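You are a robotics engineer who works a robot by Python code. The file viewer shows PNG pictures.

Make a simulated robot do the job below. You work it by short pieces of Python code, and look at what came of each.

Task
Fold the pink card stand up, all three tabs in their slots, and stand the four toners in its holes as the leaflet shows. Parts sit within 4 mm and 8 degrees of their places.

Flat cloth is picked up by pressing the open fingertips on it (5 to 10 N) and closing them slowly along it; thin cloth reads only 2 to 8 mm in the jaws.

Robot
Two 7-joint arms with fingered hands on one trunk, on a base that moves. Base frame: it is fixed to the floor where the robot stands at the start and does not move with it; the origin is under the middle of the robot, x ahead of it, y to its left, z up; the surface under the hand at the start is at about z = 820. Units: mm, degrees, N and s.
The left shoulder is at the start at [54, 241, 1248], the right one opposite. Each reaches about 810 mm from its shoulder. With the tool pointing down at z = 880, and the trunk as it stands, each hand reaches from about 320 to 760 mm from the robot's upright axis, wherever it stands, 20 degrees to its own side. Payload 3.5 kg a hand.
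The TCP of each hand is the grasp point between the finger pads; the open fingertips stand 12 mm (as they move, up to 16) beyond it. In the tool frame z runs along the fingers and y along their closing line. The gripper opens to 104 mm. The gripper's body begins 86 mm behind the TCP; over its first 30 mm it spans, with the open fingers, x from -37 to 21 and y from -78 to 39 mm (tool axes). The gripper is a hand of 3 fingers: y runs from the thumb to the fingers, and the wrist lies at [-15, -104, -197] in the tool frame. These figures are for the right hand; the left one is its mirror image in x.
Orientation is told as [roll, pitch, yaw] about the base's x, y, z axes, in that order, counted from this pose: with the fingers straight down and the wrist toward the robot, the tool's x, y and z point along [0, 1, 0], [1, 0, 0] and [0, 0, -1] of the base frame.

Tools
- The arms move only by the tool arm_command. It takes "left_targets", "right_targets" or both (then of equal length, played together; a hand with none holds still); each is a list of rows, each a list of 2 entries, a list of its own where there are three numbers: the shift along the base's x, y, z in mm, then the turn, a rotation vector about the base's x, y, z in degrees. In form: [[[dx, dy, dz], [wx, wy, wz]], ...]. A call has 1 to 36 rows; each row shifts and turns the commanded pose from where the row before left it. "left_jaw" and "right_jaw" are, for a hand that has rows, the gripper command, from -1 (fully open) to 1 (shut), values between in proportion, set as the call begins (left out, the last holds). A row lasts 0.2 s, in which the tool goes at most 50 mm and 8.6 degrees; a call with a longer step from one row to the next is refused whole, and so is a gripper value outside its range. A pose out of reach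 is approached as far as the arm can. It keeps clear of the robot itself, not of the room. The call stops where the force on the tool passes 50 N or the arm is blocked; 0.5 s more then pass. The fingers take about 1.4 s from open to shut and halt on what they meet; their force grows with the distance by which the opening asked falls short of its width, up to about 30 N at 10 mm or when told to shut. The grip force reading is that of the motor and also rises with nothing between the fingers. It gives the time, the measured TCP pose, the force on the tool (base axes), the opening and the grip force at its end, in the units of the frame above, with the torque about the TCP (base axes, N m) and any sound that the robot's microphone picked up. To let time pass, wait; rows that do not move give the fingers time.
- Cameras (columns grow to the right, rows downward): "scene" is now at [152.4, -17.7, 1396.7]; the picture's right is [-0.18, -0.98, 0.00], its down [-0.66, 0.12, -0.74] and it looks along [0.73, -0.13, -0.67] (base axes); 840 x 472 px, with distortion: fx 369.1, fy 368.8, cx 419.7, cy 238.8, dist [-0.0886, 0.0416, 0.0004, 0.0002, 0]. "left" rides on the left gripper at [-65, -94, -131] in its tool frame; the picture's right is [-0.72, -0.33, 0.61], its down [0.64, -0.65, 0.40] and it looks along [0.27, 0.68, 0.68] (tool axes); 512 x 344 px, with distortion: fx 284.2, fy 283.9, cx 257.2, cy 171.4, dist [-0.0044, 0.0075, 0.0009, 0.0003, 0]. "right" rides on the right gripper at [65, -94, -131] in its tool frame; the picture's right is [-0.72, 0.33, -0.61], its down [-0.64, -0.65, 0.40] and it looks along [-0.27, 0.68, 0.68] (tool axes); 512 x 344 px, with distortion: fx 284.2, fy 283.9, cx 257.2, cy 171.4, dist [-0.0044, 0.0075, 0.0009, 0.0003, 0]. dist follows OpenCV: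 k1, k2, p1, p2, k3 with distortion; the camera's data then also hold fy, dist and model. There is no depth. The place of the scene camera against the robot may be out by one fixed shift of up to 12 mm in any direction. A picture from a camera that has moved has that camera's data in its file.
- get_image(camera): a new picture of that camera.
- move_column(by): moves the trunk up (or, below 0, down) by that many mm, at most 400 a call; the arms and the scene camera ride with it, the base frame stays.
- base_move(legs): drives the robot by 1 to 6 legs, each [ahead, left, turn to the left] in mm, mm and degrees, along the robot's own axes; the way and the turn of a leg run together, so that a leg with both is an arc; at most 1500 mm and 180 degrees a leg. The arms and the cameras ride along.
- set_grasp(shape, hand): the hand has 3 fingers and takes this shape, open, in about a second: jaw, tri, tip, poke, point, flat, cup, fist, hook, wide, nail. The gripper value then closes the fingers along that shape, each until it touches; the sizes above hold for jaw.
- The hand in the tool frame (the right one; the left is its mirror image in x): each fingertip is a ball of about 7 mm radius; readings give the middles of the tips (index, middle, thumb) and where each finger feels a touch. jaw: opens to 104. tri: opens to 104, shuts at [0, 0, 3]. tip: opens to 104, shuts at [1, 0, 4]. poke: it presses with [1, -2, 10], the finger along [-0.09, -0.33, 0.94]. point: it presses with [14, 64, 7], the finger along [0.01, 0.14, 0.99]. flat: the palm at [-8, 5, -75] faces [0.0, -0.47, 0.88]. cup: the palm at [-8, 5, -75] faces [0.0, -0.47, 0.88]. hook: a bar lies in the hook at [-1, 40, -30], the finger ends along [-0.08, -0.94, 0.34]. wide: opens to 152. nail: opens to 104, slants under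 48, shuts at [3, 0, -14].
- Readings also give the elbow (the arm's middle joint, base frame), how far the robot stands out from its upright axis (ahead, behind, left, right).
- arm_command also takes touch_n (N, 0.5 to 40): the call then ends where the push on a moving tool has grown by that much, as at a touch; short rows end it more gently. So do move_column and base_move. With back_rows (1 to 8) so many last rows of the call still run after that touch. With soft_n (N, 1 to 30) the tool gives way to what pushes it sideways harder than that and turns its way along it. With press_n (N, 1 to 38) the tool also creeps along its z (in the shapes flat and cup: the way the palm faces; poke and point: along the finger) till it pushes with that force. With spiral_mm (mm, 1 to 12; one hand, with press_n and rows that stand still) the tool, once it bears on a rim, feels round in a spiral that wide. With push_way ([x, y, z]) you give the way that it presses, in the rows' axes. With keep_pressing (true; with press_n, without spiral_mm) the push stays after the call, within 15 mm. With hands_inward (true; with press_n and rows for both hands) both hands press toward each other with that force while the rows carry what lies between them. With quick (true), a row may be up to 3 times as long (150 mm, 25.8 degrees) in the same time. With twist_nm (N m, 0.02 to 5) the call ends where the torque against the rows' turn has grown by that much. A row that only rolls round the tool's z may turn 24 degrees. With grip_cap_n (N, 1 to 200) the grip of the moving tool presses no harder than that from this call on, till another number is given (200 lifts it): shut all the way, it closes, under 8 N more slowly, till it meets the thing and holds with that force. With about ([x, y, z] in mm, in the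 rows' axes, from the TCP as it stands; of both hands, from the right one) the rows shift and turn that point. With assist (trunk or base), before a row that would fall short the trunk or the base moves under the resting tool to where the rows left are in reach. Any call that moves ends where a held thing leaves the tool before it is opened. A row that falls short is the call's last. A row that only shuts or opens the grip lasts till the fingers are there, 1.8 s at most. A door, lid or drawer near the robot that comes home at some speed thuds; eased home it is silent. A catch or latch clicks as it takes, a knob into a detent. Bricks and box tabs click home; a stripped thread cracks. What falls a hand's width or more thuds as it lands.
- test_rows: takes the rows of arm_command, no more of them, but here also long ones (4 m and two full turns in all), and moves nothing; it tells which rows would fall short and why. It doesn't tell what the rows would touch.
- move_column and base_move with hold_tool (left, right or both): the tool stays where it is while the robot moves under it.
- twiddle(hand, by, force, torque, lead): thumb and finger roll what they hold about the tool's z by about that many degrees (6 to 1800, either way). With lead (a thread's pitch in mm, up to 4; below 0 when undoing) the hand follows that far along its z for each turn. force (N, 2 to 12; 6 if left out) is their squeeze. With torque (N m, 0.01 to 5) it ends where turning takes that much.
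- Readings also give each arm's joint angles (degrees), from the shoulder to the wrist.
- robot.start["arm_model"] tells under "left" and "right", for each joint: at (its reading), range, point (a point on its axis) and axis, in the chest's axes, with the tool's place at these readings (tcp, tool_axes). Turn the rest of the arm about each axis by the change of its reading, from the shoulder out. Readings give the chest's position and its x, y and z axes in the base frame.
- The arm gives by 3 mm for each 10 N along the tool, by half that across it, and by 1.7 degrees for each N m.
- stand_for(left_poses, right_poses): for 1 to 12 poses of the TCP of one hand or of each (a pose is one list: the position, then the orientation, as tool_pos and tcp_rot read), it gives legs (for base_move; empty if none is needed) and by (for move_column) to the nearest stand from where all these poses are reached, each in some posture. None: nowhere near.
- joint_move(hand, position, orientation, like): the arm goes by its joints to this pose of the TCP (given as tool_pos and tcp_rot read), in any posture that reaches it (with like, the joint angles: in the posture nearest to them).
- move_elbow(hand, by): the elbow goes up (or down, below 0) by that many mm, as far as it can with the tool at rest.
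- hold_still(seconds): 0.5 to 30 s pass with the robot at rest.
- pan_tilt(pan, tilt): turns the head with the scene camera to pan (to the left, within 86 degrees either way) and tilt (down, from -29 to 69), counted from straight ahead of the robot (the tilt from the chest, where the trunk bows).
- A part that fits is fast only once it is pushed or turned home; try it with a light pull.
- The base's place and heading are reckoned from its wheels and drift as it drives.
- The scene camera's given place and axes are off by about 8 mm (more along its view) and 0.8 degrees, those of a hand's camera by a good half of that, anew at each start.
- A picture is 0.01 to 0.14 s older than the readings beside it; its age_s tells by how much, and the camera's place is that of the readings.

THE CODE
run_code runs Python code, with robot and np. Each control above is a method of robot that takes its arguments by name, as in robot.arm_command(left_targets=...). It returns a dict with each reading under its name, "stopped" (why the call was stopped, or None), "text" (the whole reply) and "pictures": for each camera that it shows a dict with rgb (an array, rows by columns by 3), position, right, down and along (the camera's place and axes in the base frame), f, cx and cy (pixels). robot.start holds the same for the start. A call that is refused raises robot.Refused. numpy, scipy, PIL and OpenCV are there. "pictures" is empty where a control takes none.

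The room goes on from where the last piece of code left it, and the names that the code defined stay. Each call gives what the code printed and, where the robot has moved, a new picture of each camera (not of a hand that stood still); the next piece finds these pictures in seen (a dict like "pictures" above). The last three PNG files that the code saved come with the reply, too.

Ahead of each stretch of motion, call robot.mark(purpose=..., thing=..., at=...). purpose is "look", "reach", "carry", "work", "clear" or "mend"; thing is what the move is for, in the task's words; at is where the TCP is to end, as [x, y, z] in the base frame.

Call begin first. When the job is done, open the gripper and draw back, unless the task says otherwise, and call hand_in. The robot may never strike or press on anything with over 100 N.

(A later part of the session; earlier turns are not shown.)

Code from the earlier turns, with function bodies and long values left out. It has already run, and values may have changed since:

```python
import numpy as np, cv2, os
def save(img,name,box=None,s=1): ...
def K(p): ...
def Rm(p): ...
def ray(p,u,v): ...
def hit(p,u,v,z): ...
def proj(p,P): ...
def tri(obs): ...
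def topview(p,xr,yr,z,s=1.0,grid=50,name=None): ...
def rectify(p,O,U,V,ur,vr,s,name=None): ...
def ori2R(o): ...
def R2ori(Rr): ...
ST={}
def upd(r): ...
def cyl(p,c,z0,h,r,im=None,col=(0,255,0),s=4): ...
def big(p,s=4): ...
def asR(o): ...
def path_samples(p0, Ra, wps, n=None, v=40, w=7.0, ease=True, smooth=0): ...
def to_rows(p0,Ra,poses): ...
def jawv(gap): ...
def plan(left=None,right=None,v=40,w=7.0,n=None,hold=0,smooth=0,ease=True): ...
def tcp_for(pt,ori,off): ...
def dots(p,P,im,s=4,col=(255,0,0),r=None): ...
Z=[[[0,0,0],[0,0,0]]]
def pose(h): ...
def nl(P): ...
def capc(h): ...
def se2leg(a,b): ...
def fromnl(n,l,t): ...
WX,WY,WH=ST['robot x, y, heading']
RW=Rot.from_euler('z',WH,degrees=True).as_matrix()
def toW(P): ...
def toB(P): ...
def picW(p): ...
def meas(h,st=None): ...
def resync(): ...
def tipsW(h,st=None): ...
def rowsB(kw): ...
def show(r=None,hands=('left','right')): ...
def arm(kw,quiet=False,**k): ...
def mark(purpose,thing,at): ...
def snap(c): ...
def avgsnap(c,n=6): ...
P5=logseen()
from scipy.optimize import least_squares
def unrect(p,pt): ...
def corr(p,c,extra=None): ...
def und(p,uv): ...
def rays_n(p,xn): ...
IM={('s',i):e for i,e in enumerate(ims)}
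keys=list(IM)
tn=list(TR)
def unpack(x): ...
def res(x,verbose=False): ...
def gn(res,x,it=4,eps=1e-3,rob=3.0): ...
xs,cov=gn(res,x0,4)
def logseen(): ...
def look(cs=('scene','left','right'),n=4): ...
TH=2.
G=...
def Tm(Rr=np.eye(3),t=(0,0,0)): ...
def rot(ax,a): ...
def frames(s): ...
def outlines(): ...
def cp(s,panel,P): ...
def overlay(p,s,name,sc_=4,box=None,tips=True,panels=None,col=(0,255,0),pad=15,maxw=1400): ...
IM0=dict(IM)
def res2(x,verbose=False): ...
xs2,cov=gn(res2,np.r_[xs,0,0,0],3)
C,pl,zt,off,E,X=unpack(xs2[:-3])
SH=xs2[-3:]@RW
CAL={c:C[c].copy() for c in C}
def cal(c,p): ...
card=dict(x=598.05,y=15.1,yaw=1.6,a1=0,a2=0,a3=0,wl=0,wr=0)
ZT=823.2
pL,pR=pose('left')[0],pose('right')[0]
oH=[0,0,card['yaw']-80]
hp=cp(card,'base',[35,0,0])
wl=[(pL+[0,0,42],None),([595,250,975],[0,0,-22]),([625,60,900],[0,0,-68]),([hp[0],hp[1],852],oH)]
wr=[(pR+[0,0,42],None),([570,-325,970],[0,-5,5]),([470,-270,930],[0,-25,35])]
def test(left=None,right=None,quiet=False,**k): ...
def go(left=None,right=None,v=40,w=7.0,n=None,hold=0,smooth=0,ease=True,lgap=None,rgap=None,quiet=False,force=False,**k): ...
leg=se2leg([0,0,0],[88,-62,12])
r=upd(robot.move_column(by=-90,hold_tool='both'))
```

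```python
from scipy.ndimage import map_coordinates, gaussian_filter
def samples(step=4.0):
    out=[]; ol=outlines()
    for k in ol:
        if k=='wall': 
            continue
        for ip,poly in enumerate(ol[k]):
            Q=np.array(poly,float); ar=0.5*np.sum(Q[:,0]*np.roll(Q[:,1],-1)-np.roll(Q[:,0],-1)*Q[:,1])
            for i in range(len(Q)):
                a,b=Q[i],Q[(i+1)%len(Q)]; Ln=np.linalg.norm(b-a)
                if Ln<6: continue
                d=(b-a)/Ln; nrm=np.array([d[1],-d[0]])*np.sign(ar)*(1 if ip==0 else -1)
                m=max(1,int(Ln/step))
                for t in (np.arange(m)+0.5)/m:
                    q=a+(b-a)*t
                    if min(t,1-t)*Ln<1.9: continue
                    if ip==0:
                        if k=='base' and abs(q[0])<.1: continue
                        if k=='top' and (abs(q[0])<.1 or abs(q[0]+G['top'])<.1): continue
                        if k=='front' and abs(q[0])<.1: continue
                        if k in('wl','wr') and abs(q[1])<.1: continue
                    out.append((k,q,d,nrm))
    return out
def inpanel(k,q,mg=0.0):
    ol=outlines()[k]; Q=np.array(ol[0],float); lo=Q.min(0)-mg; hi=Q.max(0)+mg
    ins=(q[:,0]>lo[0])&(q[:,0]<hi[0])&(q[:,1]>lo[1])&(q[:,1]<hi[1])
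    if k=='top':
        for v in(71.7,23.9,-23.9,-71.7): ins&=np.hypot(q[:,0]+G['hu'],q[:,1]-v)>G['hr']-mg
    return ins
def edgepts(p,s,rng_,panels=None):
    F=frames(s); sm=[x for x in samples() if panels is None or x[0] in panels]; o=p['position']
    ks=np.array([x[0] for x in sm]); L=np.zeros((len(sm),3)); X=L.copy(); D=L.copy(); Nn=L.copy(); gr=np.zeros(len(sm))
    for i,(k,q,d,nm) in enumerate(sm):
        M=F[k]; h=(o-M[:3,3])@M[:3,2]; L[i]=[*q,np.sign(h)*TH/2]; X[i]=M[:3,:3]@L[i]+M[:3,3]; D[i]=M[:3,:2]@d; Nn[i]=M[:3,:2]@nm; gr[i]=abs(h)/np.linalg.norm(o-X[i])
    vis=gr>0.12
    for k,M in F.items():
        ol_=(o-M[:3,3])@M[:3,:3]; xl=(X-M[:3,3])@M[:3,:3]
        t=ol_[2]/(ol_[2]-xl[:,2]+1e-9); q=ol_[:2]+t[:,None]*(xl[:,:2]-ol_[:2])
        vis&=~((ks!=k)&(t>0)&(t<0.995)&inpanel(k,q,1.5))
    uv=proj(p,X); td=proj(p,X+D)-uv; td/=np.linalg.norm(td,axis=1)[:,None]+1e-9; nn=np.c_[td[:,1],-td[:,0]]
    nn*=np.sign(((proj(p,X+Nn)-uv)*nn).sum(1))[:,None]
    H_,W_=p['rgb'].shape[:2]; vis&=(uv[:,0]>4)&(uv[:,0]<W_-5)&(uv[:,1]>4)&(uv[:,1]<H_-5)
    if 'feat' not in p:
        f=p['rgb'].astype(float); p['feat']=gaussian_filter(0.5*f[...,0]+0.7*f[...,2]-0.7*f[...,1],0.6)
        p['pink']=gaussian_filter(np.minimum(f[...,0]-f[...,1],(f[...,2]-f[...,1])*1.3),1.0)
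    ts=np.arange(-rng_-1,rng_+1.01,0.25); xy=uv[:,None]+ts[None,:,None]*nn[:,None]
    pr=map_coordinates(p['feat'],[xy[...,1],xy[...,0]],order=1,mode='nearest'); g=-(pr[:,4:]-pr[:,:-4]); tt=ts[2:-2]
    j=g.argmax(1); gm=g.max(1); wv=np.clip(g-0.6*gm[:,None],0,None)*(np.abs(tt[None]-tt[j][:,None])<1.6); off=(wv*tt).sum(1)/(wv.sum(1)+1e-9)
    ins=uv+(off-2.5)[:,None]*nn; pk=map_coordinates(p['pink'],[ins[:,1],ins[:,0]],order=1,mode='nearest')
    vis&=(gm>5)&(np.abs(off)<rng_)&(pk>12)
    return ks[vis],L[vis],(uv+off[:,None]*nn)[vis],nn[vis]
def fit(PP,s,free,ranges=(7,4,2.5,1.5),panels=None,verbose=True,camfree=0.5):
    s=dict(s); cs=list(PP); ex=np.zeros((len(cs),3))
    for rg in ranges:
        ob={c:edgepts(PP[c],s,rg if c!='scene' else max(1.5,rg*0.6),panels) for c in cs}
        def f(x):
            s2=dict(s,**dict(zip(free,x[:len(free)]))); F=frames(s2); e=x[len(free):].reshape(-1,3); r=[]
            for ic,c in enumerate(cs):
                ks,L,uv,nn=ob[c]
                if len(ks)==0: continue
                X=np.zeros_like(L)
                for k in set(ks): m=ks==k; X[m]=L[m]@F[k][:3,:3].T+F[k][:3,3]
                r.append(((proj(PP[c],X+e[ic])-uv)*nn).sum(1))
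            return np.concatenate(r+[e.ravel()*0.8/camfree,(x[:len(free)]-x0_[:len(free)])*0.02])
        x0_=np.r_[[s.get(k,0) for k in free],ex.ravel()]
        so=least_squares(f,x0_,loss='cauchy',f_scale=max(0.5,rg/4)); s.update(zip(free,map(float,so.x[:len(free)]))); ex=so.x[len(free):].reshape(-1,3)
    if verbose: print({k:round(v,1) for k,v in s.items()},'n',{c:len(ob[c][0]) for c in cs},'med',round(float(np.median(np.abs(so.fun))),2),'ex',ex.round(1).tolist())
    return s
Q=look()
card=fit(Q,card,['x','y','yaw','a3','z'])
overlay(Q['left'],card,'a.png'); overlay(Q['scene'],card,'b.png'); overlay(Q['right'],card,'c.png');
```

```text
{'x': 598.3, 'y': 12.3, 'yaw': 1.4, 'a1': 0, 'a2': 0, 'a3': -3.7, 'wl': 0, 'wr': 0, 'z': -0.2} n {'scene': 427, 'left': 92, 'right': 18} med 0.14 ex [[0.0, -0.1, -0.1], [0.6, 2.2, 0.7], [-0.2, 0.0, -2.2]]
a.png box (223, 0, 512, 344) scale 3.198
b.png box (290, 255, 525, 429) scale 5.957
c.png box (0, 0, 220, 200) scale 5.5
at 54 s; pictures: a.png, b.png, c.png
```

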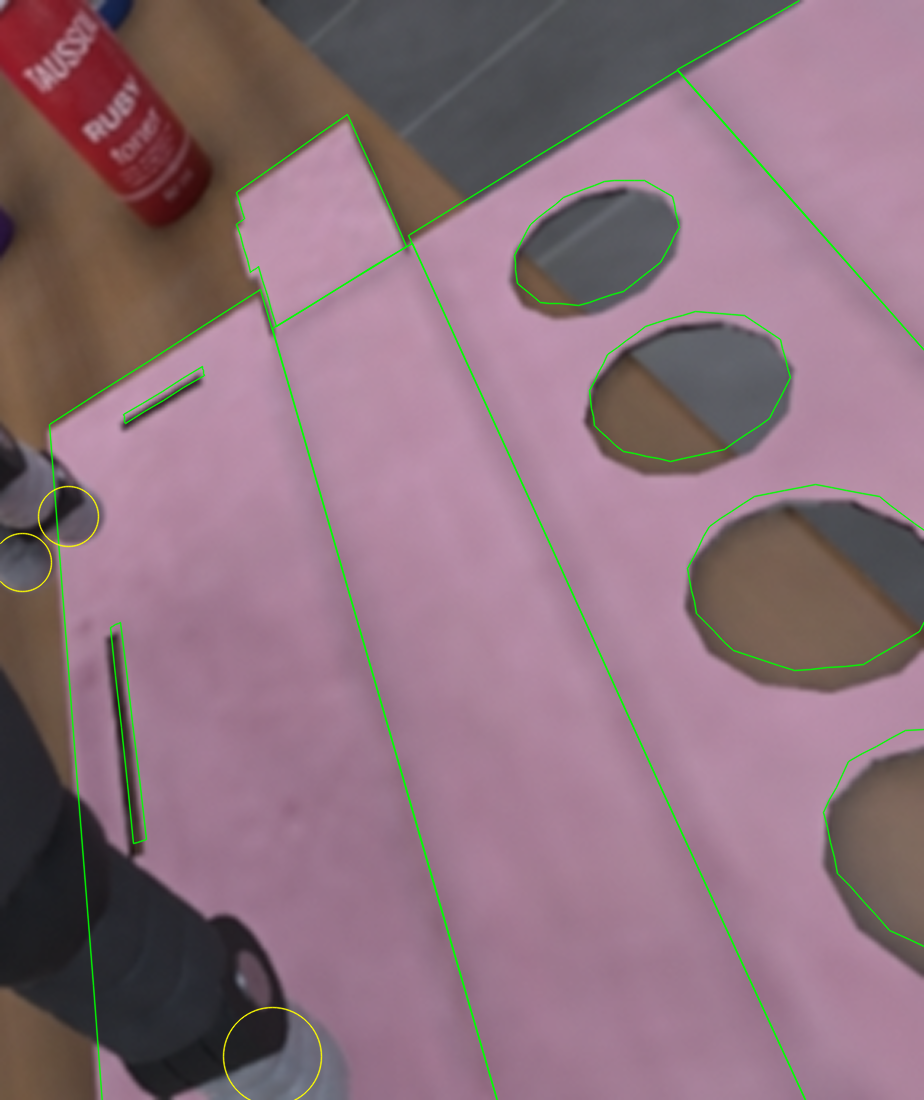

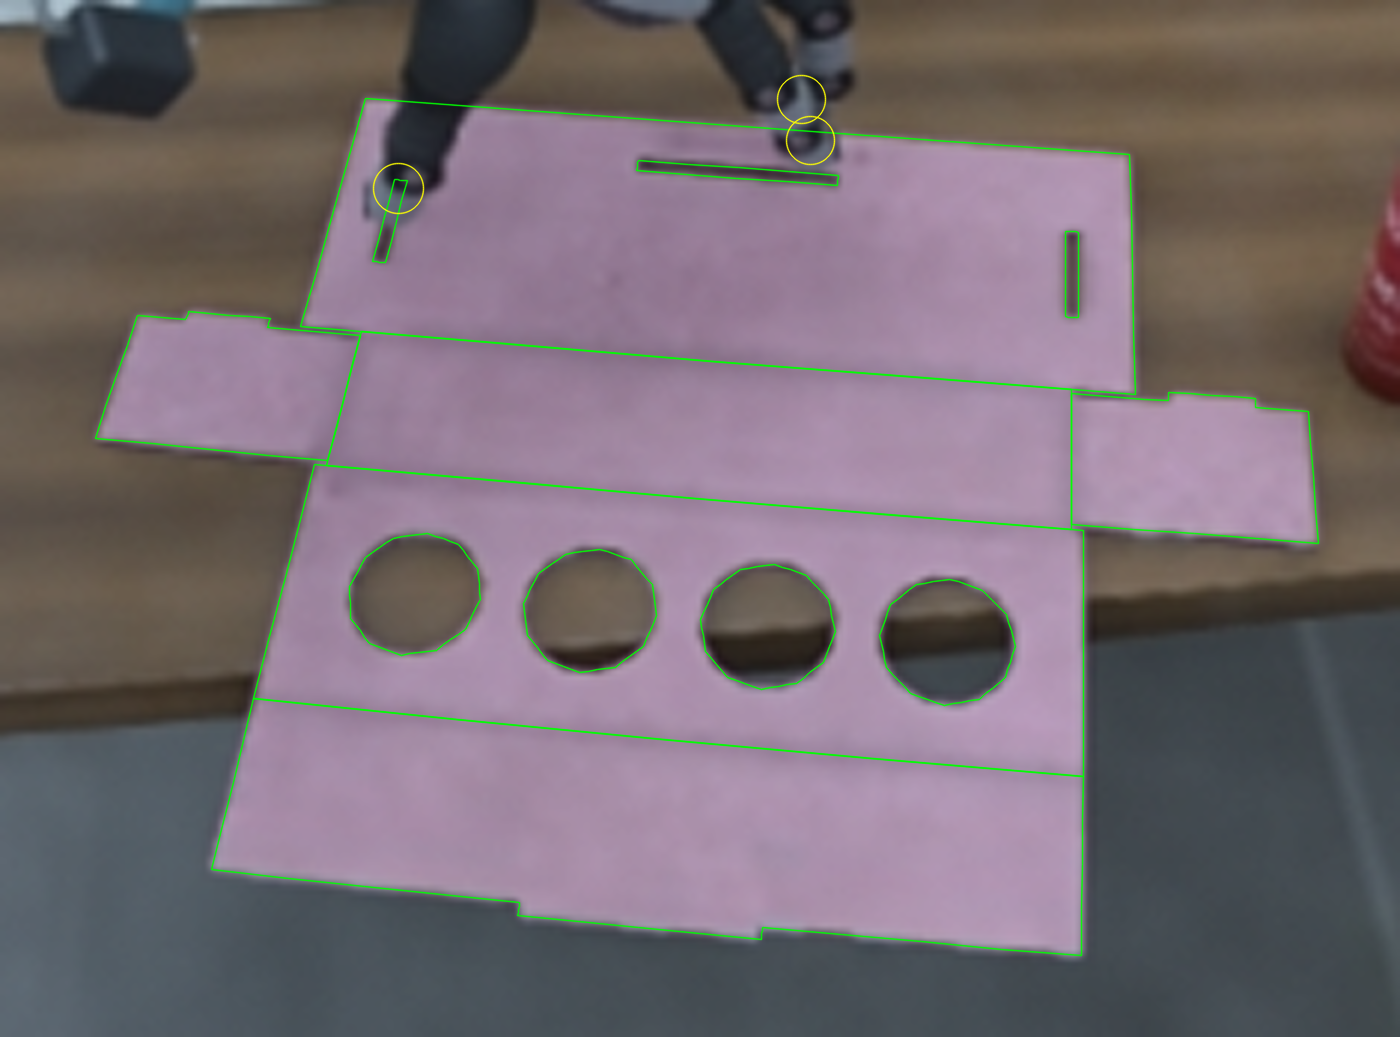

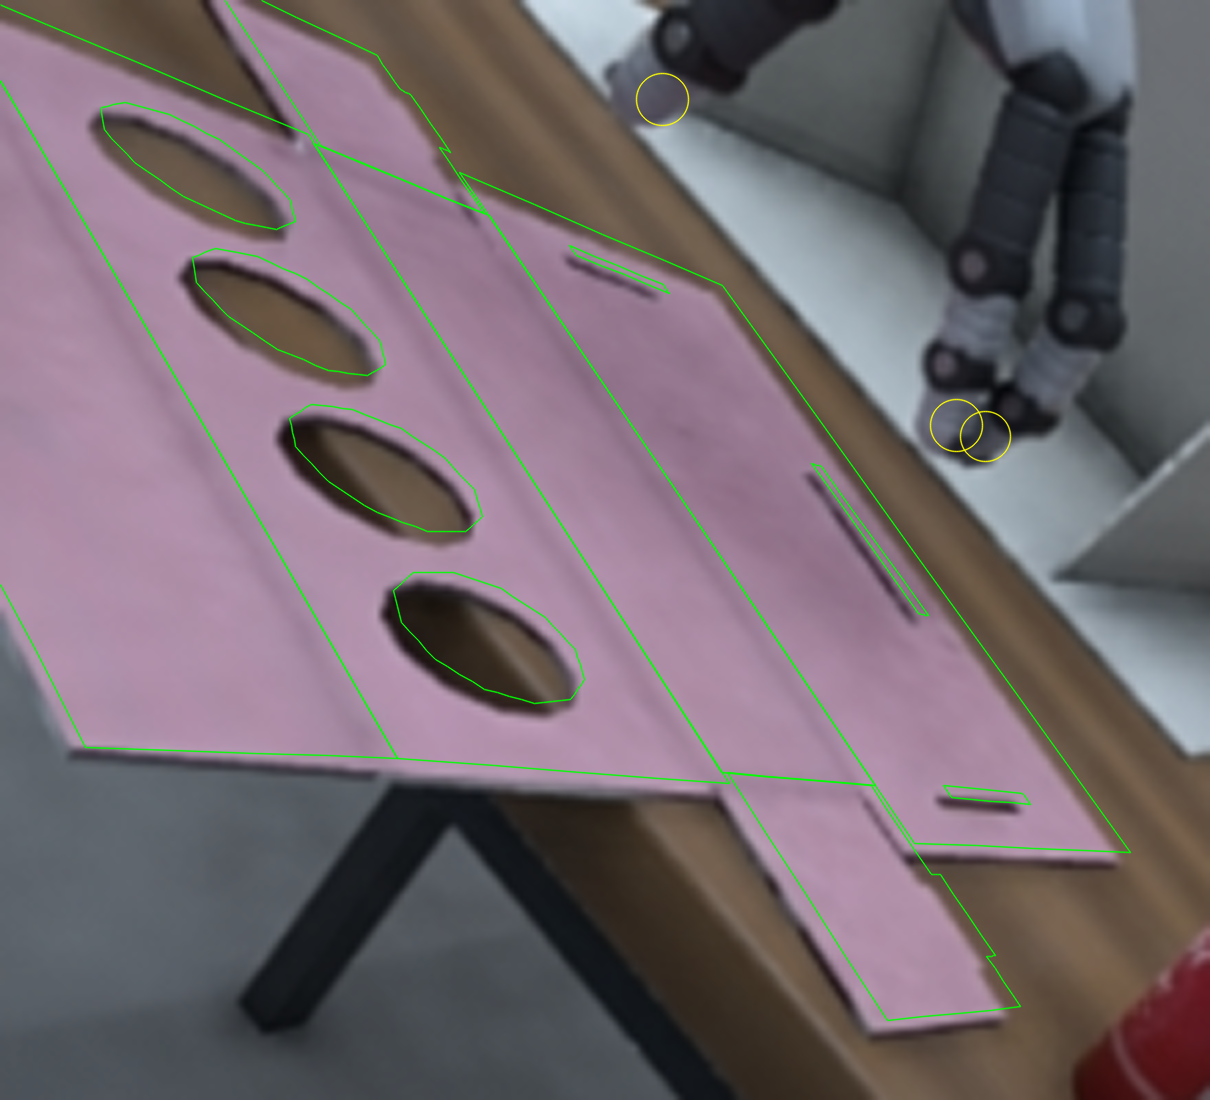

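```python
TIP={'right':np.array([14,64,0.]),'left':np.array([-14,64,0.])}
oH=[0,0.7,card['yaw']-70]
hp=cp(card,'base',[38,0,0])
cardT=dict(card,x=525.8,y=26.0,yaw=12.2)
oW=[0,-57,57]
pre=cp(cardT,'base',[-66,-196,-5])
wl=[([hp[0],hp[1],843],oH)]
wr=[(tcp_for(pre,oW,TIP['right']),oW)]
test(wl,wr)
mark('reach','pink card stand',[hp[0],hp[1],835])
r=upd(robot.set_grasp(shape='point',hand='right')); print(ST['right_fingertips'],ST['right_finger_gap'])
r=go(wl,wr)
```

```text
every row is in reach
[[14.4, 67.4, -2.2], [-10.0, -8.2, -52.0], [18.1, 33.3, -28.0]] 0.0
t 57.3 stopped: None
left pos [635.8  13.  842. ] rot [ -0.1   0.5 -68.9] F [ 0.25  0.26 -0.2 ] T [-0.   -0.01  0.01] gap 101.8 grip 0.0 
   tipsW [[650.7, -43.1, 838.8], [666.7, -38.1, 837.0], [614.7, 67.7, 840.5]] q [59.3, -2.1, -47.4, 46.0, 63.7, -65.3, -53.4]
right pos [ 494.9 -215.1  764.6] rot [ -0.1 -57.   57.3] F [ 0.45 -0.29 -0.2 ] T [ 0.03 -0.01  0.03] gap 95.9 grip 0.0 
   tipsW [[500.9, -179.0, 817.6], [474.2, -264.4, 789.3], [476.5, -209.8, 805.0]] q [3.7, 47.5, -49.6, 71.5, 18.2, 57.7, 16.3]
at 57 s; pictures: scene, right, left
```

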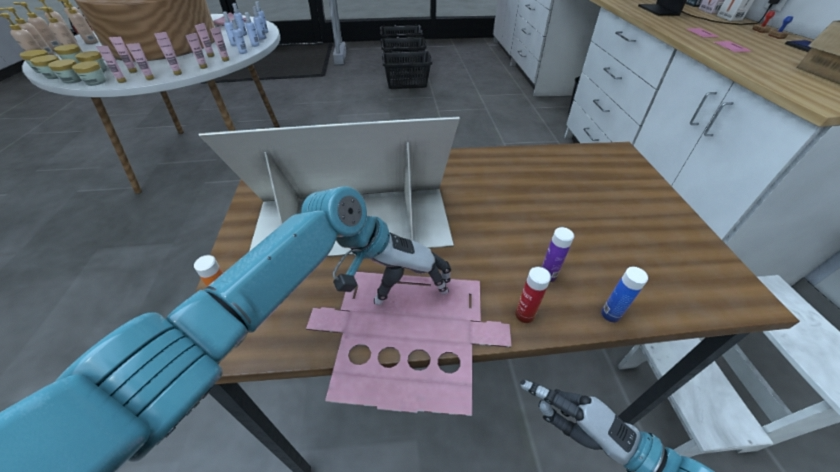

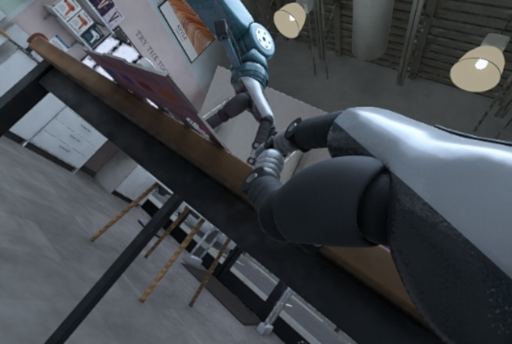

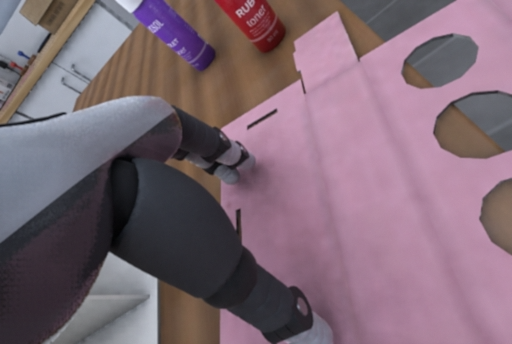

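```python
Q=look()
oH=[0,-0.4,card['yaw']-70]
mark('reach','pink card stand',[hp[0],hp[1],833])
r=go([([hp[0],hp[1],828],oH)],n=8,ease=False,touch_n=3,hold=2)
```

```text
t 59.1 stopped: stopped in row 6 (left hand): the force on the tool changed by as much as was asked; the commanded pose now lies on the row's line, as far along as the tool got
left pos [635.   13.6 835.2] rot [ -0.2  -0.1 -68.9] F [ 0.71 -0.04  1.2 ] T [-0.   -0.02  0.01] gap 101.8 grip 0.1 
   tipsW [[649.9, -42.6, 832.6], [665.9, -37.6, 830.8], [613.9, 68.3, 833.1]] q [59.7, -1.3, -50.1, 45.3, 66.9, -63.3, -53.9]
   touchW [None, [667.4, -40.5, 823.9], None]
  | stopped in row 6 (left hand): the force on the tool changed by as much as was asked; the commanded pose now lies on the row's line, as far along as the tool got
at 59 s; pictures: scene, left
```

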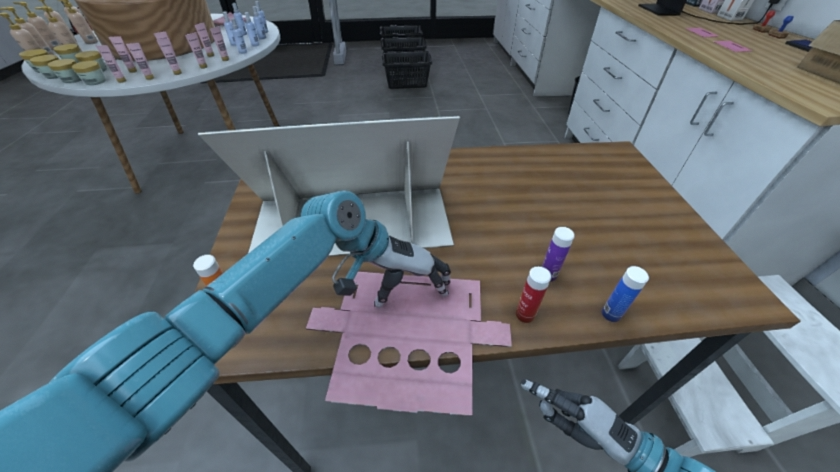

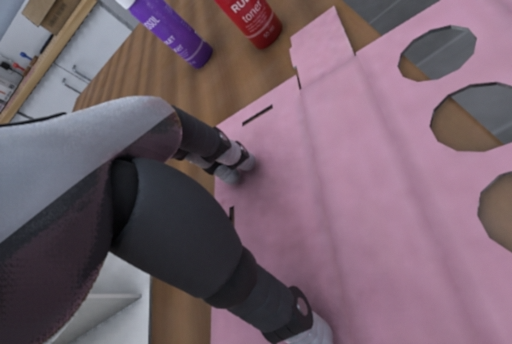

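```python
mark('work','pink card stand',[hp[0],hp[1],833])
p0=pose('left')[0]
r=go([(p0+[0,0,-1.5],[0,-1.2,card['yaw']-70.3])],n=2,hold=5,press_n=7,keep_pressing=True)
Q=look(('scene','left'))
card=fit(Q,dict(card,z=-1.4),['x','y','yaw','a3','z'])
overlay(Q['left'],card,'a.png');
```

```text
t 61.0 stopped: None
left pos [634.9  13.8 832.5] rot [  0.2  -1.8 -68.8] F [-0.46  1.87  6.75] T [-0.17 -0.09  0.06] gap 97.4 grip 0.1 
   tipsW [[650.0, -42.4, 831.6], [666.0, -37.4, 829.9], [613.1, 69.8, 830.6]] q [58.6, -0.7, -49.5, 46.3, 67.4, -62.2, -54.9]
   touchW [None, [665.5, -40.9, 823.6], [613.4, 69.7, 823.5]]
{'x': 598.4, 'y': 12.3, 'yaw': 1.4, 'a1': 0, 'a2': 0, 'a3': -3.9, 'wl': 0, 'wr': 0, 'z': -0.4} n {'scene': 404, 'left': 136} med 0.14 ex [[0.0, -0.2, -0.1], [-0.0, 0.2, 0.8]]
a.png box (183, 0, 512, 344) scale 3.198
at 61 s; pictures: scene, left, a.png
```

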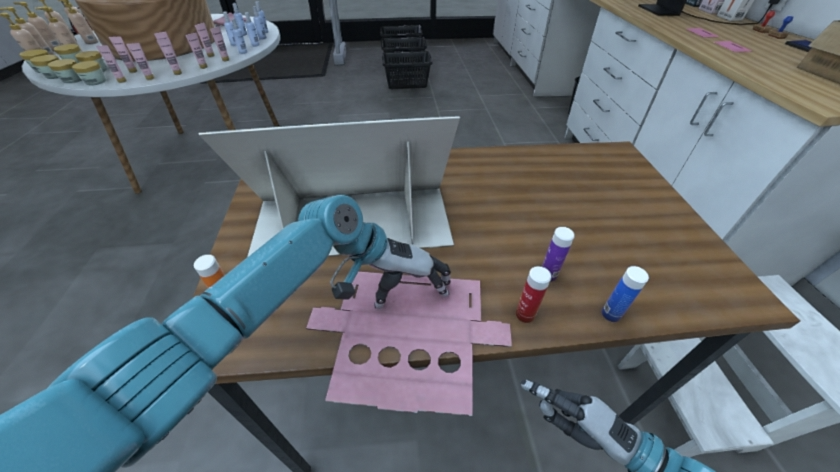

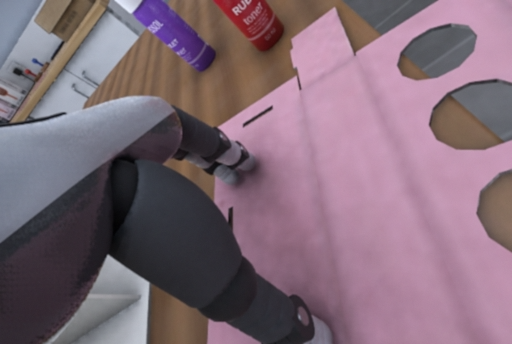

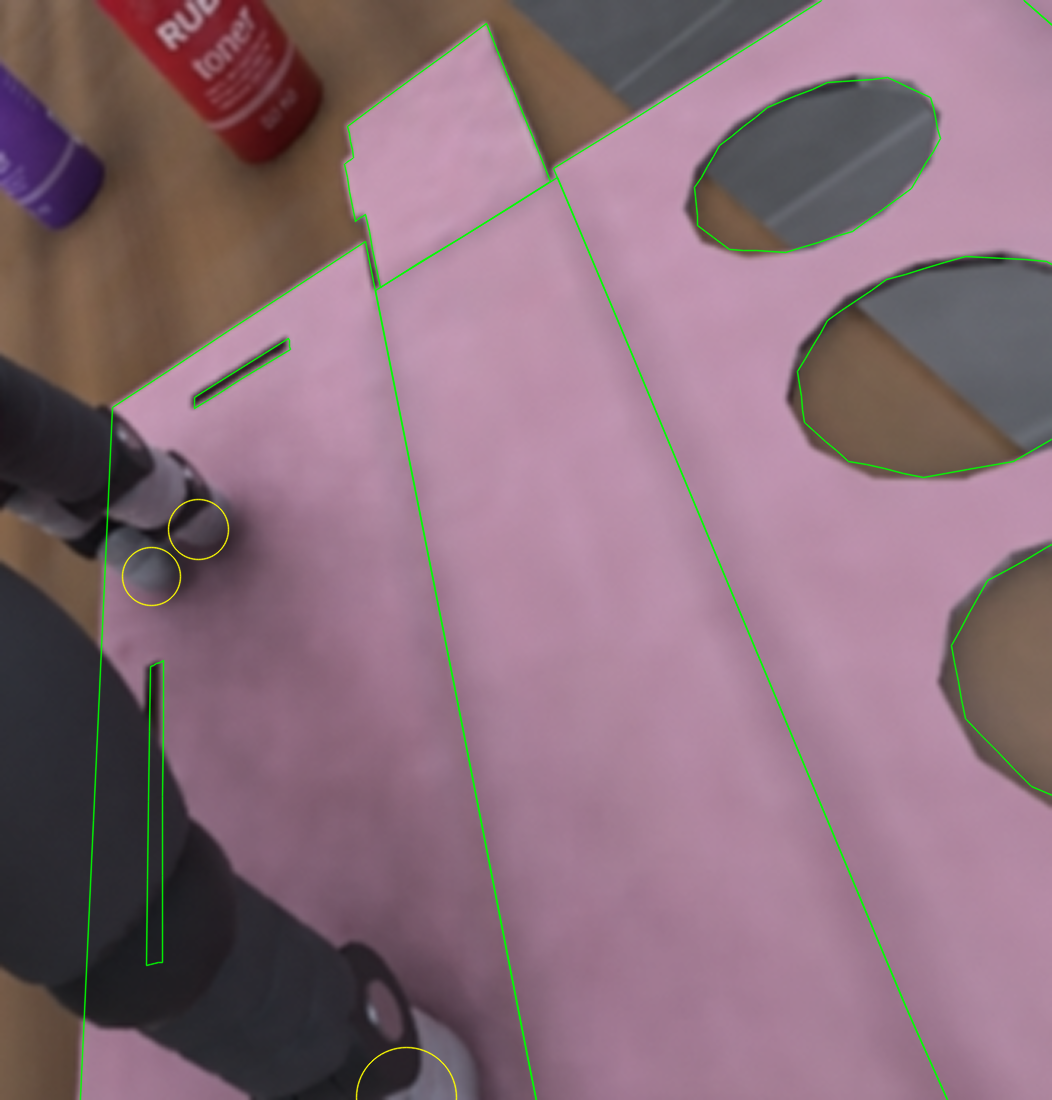

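```python
ZT=822.2; card['z']=0; cardT['z']=0
def carry_pose(h,s0,s1):
    M=frames(s1)['base']@np.linalg.inv(frames(s0)['base']); p,Ra=pose(h); return M[:3,:3]@p+M[:3,3],M[:3,:3]@Ra
pt,Rt=carry_pose('left',card,cardT)
mark('work','pink card stand',pt)
r=go([(pt,Rt)],n=12,hold=1,press_n=6,keep_pressing=True)
Q=look()
card=fit({c:Q[c] for c in('scene','left')},dict(cardT,a2=-5,a3=-3),['x','y','yaw','a2','a3'],ranges=(16,10,6,3,1.5))
overlay(Q['scene'],card,'a.png'); overlay(Q['right'],card,'b.png');
```

```text
t 64.3 stopped: None
left pos [563.5  32.8 833.9] rot [  0.1  -1.3 -58.1] F [ 2.79 -0.34  6.6 ] T [ 0.16  0.07 -0.09] gap 91.9 grip 0.0 
   tipsW [[588.7, -19.7, 832.5], [602.5, -10.0, 831.0], [535.1, 78.4, 829.2]] q [44.6, 14.7, -50.9, 83.5, 53.8, -63.5, -25.9]
   touchW [None, [602.6, -13.2, 824.2], [529.3, 82.3, 823.9]]
{'x': 541.1, 'y': 19.5, 'yaw': 14.7, 'a1': 0, 'a2': 0.4, 'a3': -5.0, 'wl': 0, 'wr': 0, 'z': 0} n {'scene': 342, 'left': 111} med 0.14 ex [[-2.1, -0.1, 0.1], [0.0, 1.7, 0.1]]
a.png box (275, 277, 524, 472) scale 5.622
b.png box (7, 0, 293, 207) scale 4.895
at 65 s; pictures: scene, left, a.png, b.png
```

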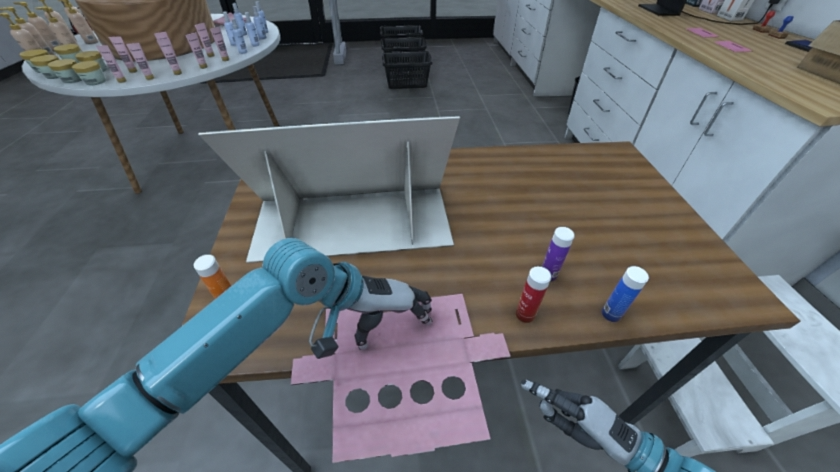

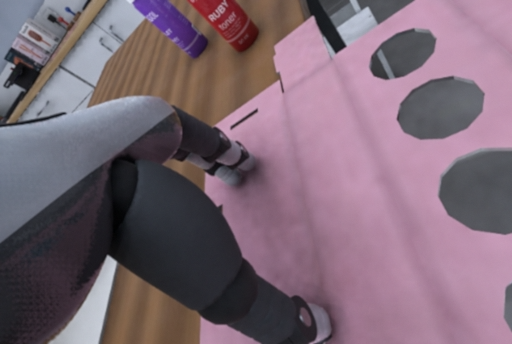

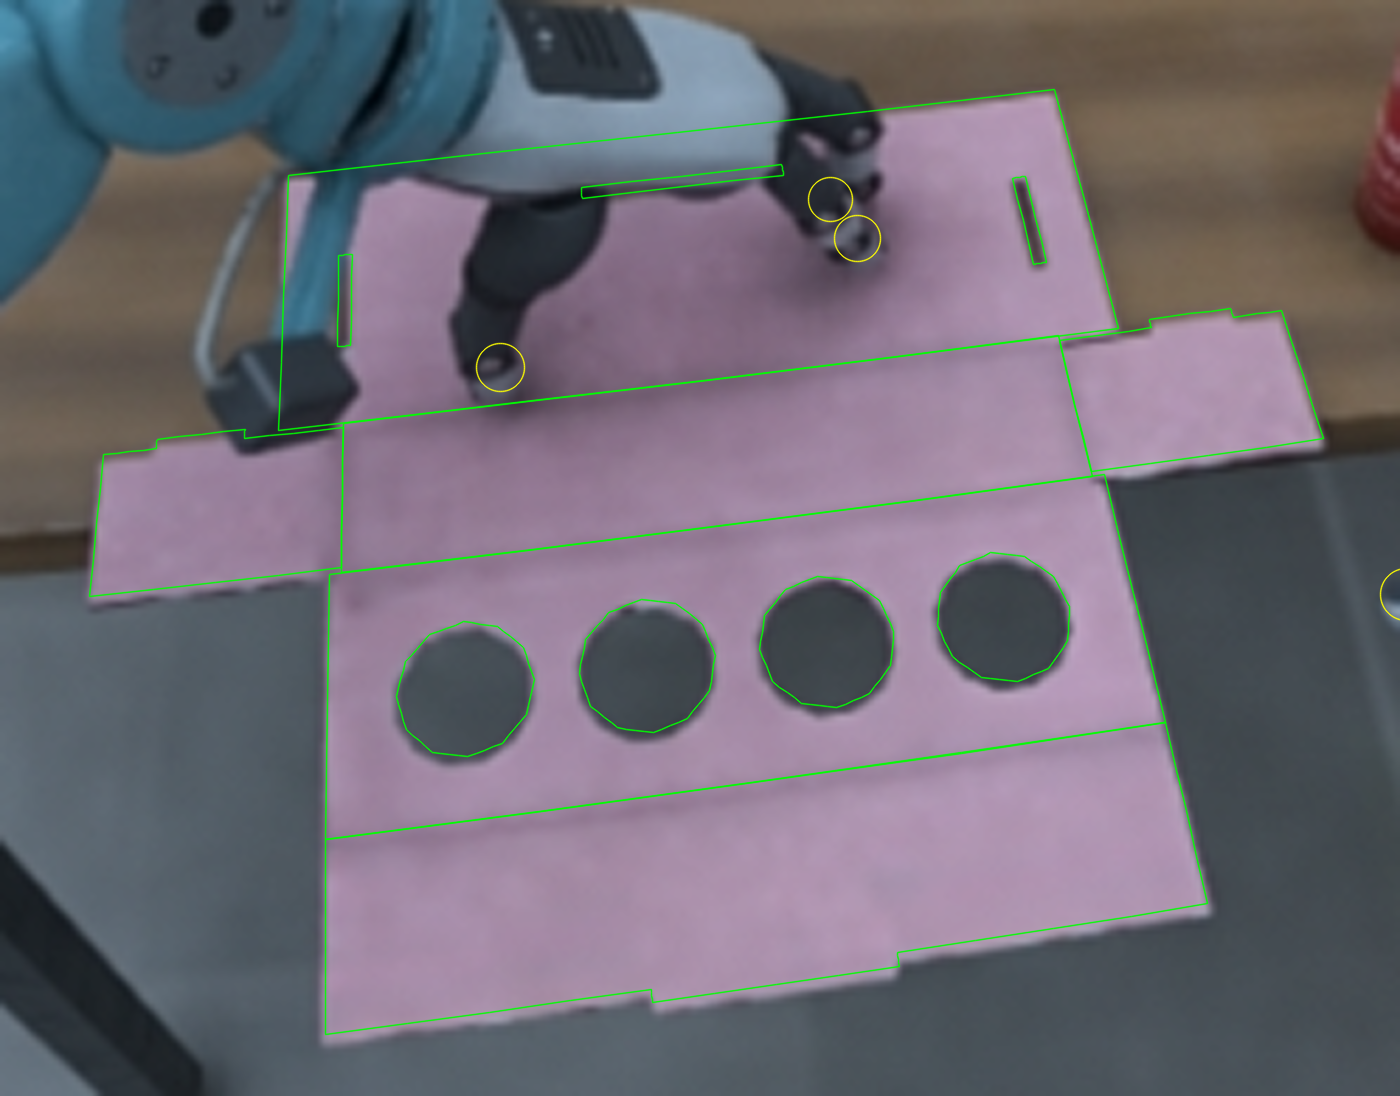

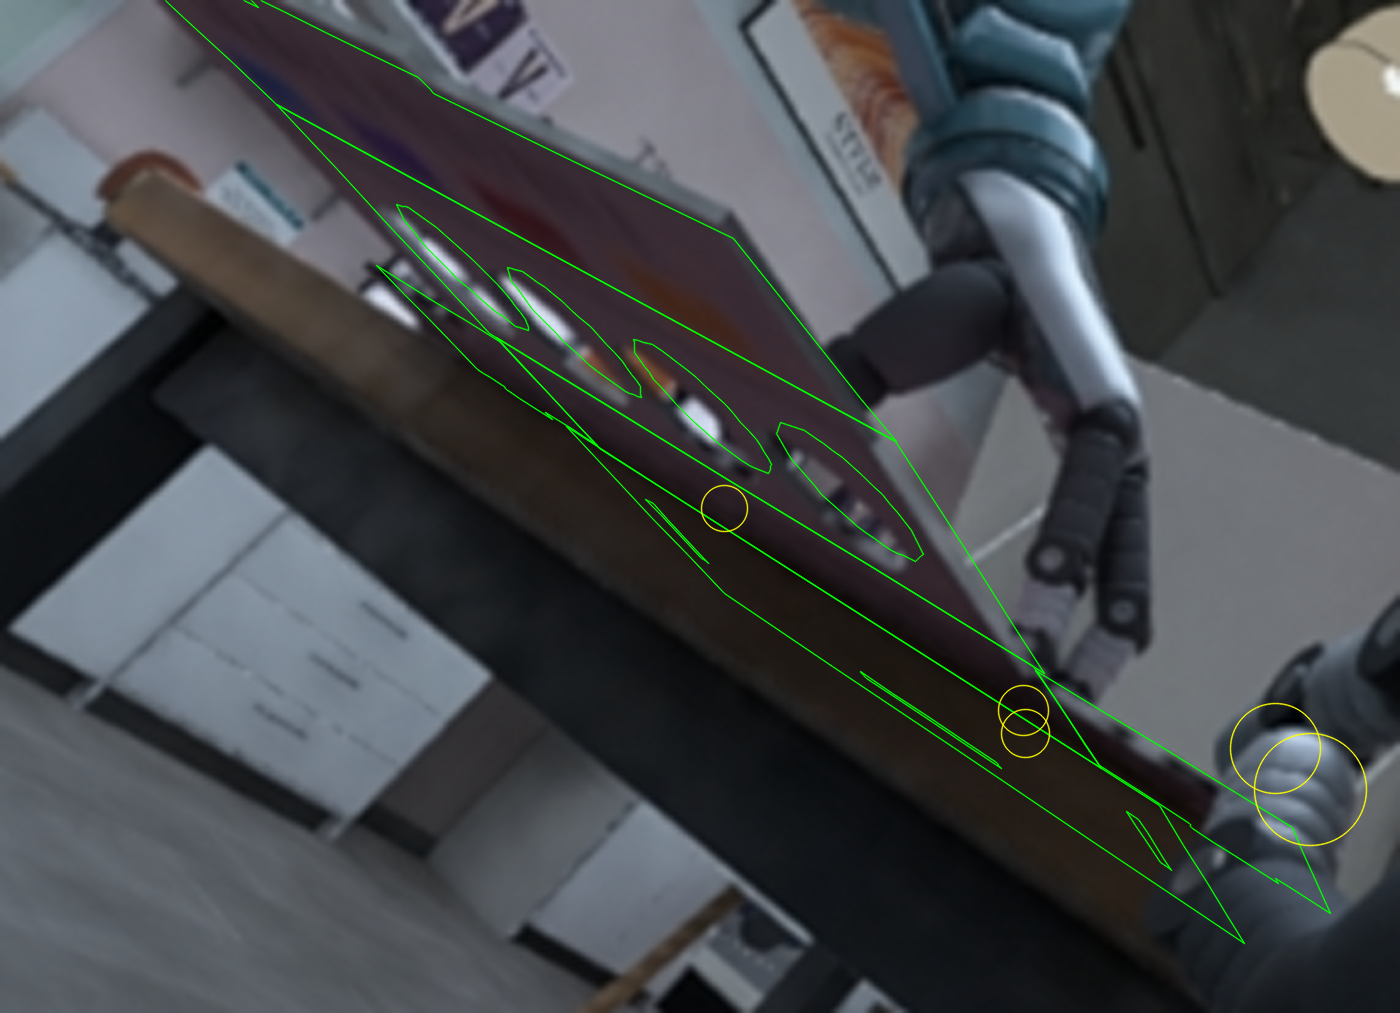

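```python
card['x']-=1.0
cardT=dict(card,x=524.0,y=18.0,yaw=11.2)
pt,Rt=carry_pose('left',card,cardT)
mark('work','pink card stand',pt)
r=go([(pt,Rt)],n=5,hold=1,press_n=6,keep_pressing=True)
Q=look(('scene','left'))
card=fit(Q,dict(cardT,x=526,yaw=12.5),['x','y','yaw','a2','a3'],ranges=(12,8,5,3,1.5))
im=overlay(Q['scene'],card,'a.png',pad=45)
topview(Q['scene'],(440,660),(-260,260),ZT,2.6,50,'b.png');
```

```text
t 66.5 stopped: None
left pos [548.   31.5 832.5] rot [  0.2  -1.  -61.3] F [3.1  0.21 5.7 ] T [ 0.13  0.07 -0.07] gap 93.0 grip 0.1 
   tipsW [[570.2, -22.2, 830.8], [585.9, -15.9, 830.3], [522.2, 78.7, 828.1]] q [43.7, 15.9, -51.7, 86.2, 54.9, -64.6, -27.4]
   touchW [None, [584.5, -19.1, 823.0], [516.5, 82.0, 822.4]]
{'x': 529.7, 'y': 20.4, 'yaw': 14.3, 'a1': 0, 'a2': -0.3, 'a3': -3.6, 'wl': 0, 'wr': 0, 'z': 0} n {'scene': 332, 'left': 139} med 0.15 ex [[-0.3, -1.2, 0.2], [0.3, 0.1, 1.0]]
a.png box (242, 252, 554, 472) scale 4.487
at 67 s; pictures: scene, left, a.png, b.png
```

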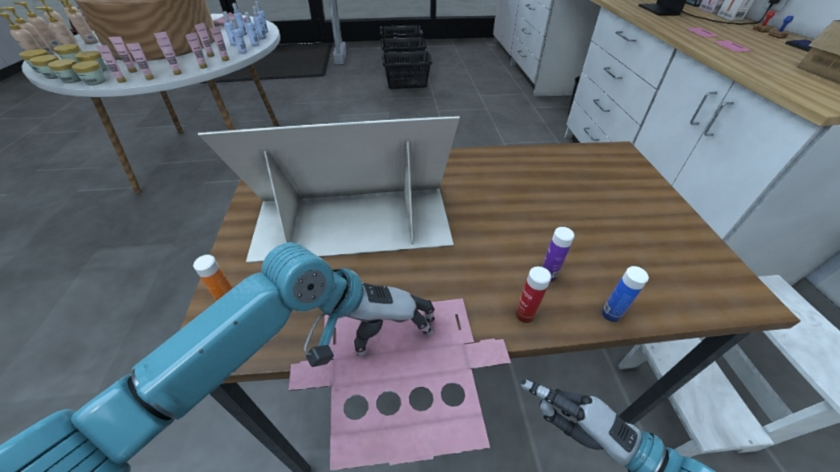

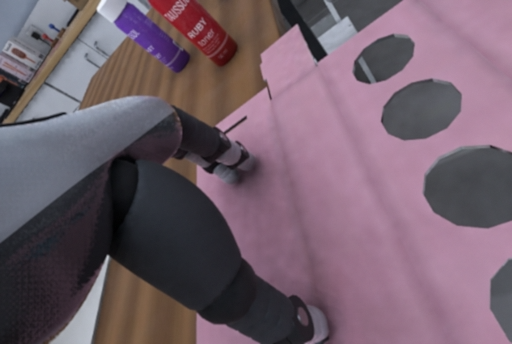

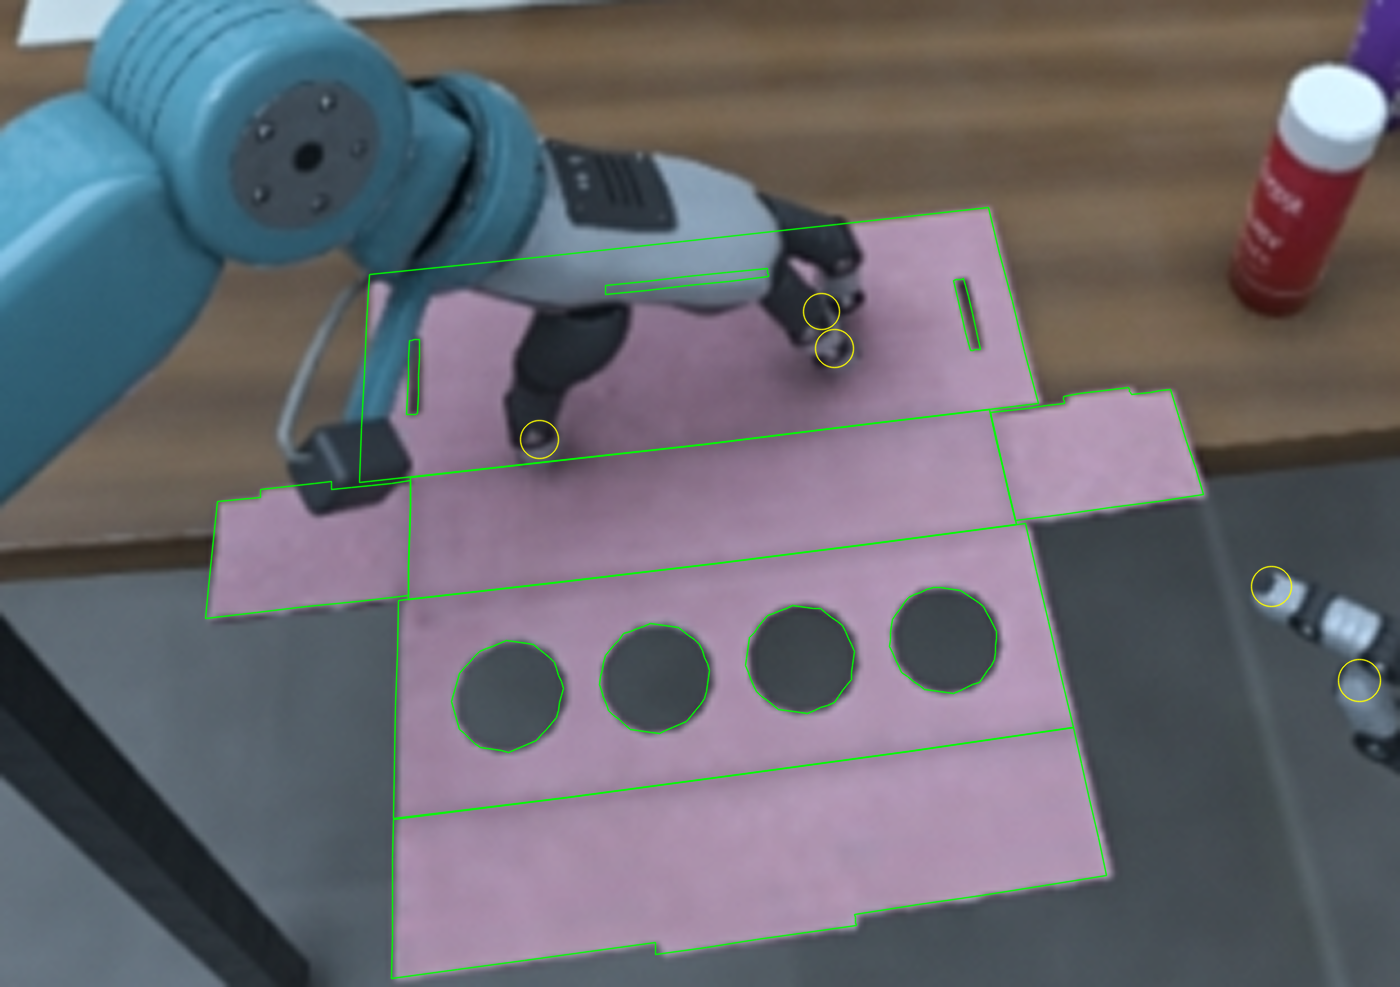

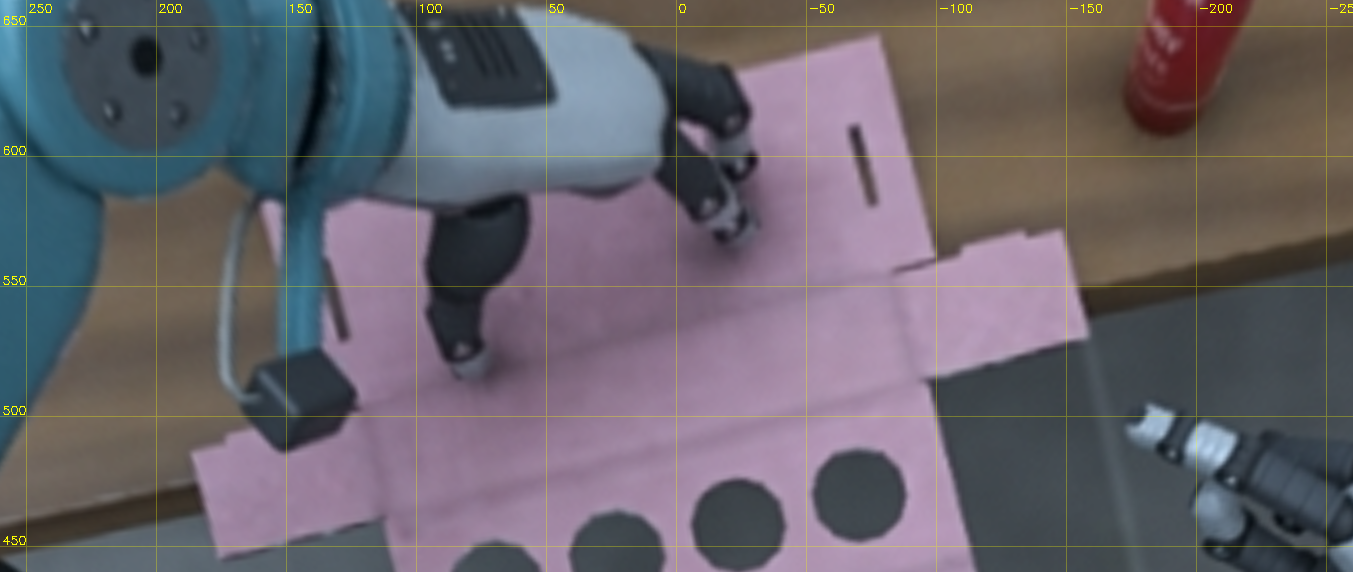

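```python
def tiploc(h): return np.array(ST[h+'_fingertips'][0],float)
TIP['right']=tiploc('right'); print(TIP)
def wingpt(s,side,psi,u,rho=55,off=8.):
    a=np.radians(psi); return cp(s,'wall',[u,side*(G['hw']+rho*np.cos(a)+off*np.sin(a)),rho*np.sin(a)-off*np.cos(a)])
def fw(h,pt,o): return (tcp_for(pt,o,TIP[h]),o)
yw=card['yaw']+43
wr=[fw('right',cp(card,'base',[-54,-177,-18]),[0,-57,yw]),fw('right',cp(card,'base',[-36.5,-160,-18]),[0,-57,yw])]
mark('reach','right wing of the card stand',wr[-1][0])
r=go(None,wr,v=14,touch_n=4)
if not r['stopped']:
    wr=[fw('right',wingpt(card,-1,psi,u),[0,pt,yw]) for psi,u,pt in[(-4,-36.5,-57),(8,-36,-56),(20,-33,-55),(32,-30,-53),(45,-27,-51)]]
    mark('work','right wing of the card stand',wr[-1][0])
    r=go(None,wr,n=7,hold=3,touch_n=8); show(None,['left'])
Q=look()
card=fit(Q,dict(card,wr=45),['x','y','yaw','a1','a2','a3','wr'],ranges=(8,5,3,1.5))
overlay(Q['scene'],card,'a.png',pad=45); overlay(Q['left'],card,'b.png');
```

```text
{'right': array([14.4, 62.8, -0.7]), 'left': array([-14.,  64.,   0.])}
t 69.5 stopped: None
right pos [ 525.7 -179.7  751.7] rot [ -0.1 -56.9  57.6] F [-0.86 -0.24  0.3 ] T [-0.01  0.    0.01] gap 95.9 grip 0.0 
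   tipsW [[531.6, -143.5, 804.7], [505.3, -229.1, 776.5], [507.3, -174.4, 792.1]] q [10.9, 41.2, -51.8, 65.1, 15.4, 55.3, 18.9]
t 72.7 stopped: None
right pos [ 529.4 -171.9  806.5] rot [ -0.2 -51.2  57.3] F [-0.04 -0.38 -0.47] T [-0.01  0.04  0.  ] gap 0.0 grip 0.0 
   tipsW [[538.3, -131.4, 855.8], [510.2, -218.9, 836.4], [513.2, -163.1, 847.2]] q [6.6, 51.9, -47.3, 89.5, 19.8, 35.4, 17.4]
   touchW [[535.3, -126.9, 862.5], None, None]
t 72.7 stopped: None
left pos [547.8  30.9 832.7] rot [  0.3  -1.3 -61.3] F [-0.69  1.15  6.9 ] T [-0.03 -0.08  0.  ] gap 91.9 grip 0.0 
   tipsW [[570.0, -22.8, 831.3], [586.0, -15.5, 830.2], [519.7, 77.9, 830.9]] q [43.5, 16.1, -51.6, 86.5, 55.0, -64.4, -27.5]
{'x': 531.2, 'y': 19.1, 'yaw': 14.9, 'a1': 0.3, 'a2': 1.2, 'a3': -1.9, 'wl': 0, 'wr': 47.6, 'z': 0} n {'scene': 243, 'left': 101, 'right': 1} med 0.13 ex [[-2.1, -0.0, -0.1], [-0.0, 1.5, -0.1], [0.1, -0.1, -0.1]]
a.png box (243, 251, 546, 472) scale 4.62
b.png box (180, 0, 512, 344) scale 3.198
at 73 s; pictures: scene, right, a.png, b.png
```

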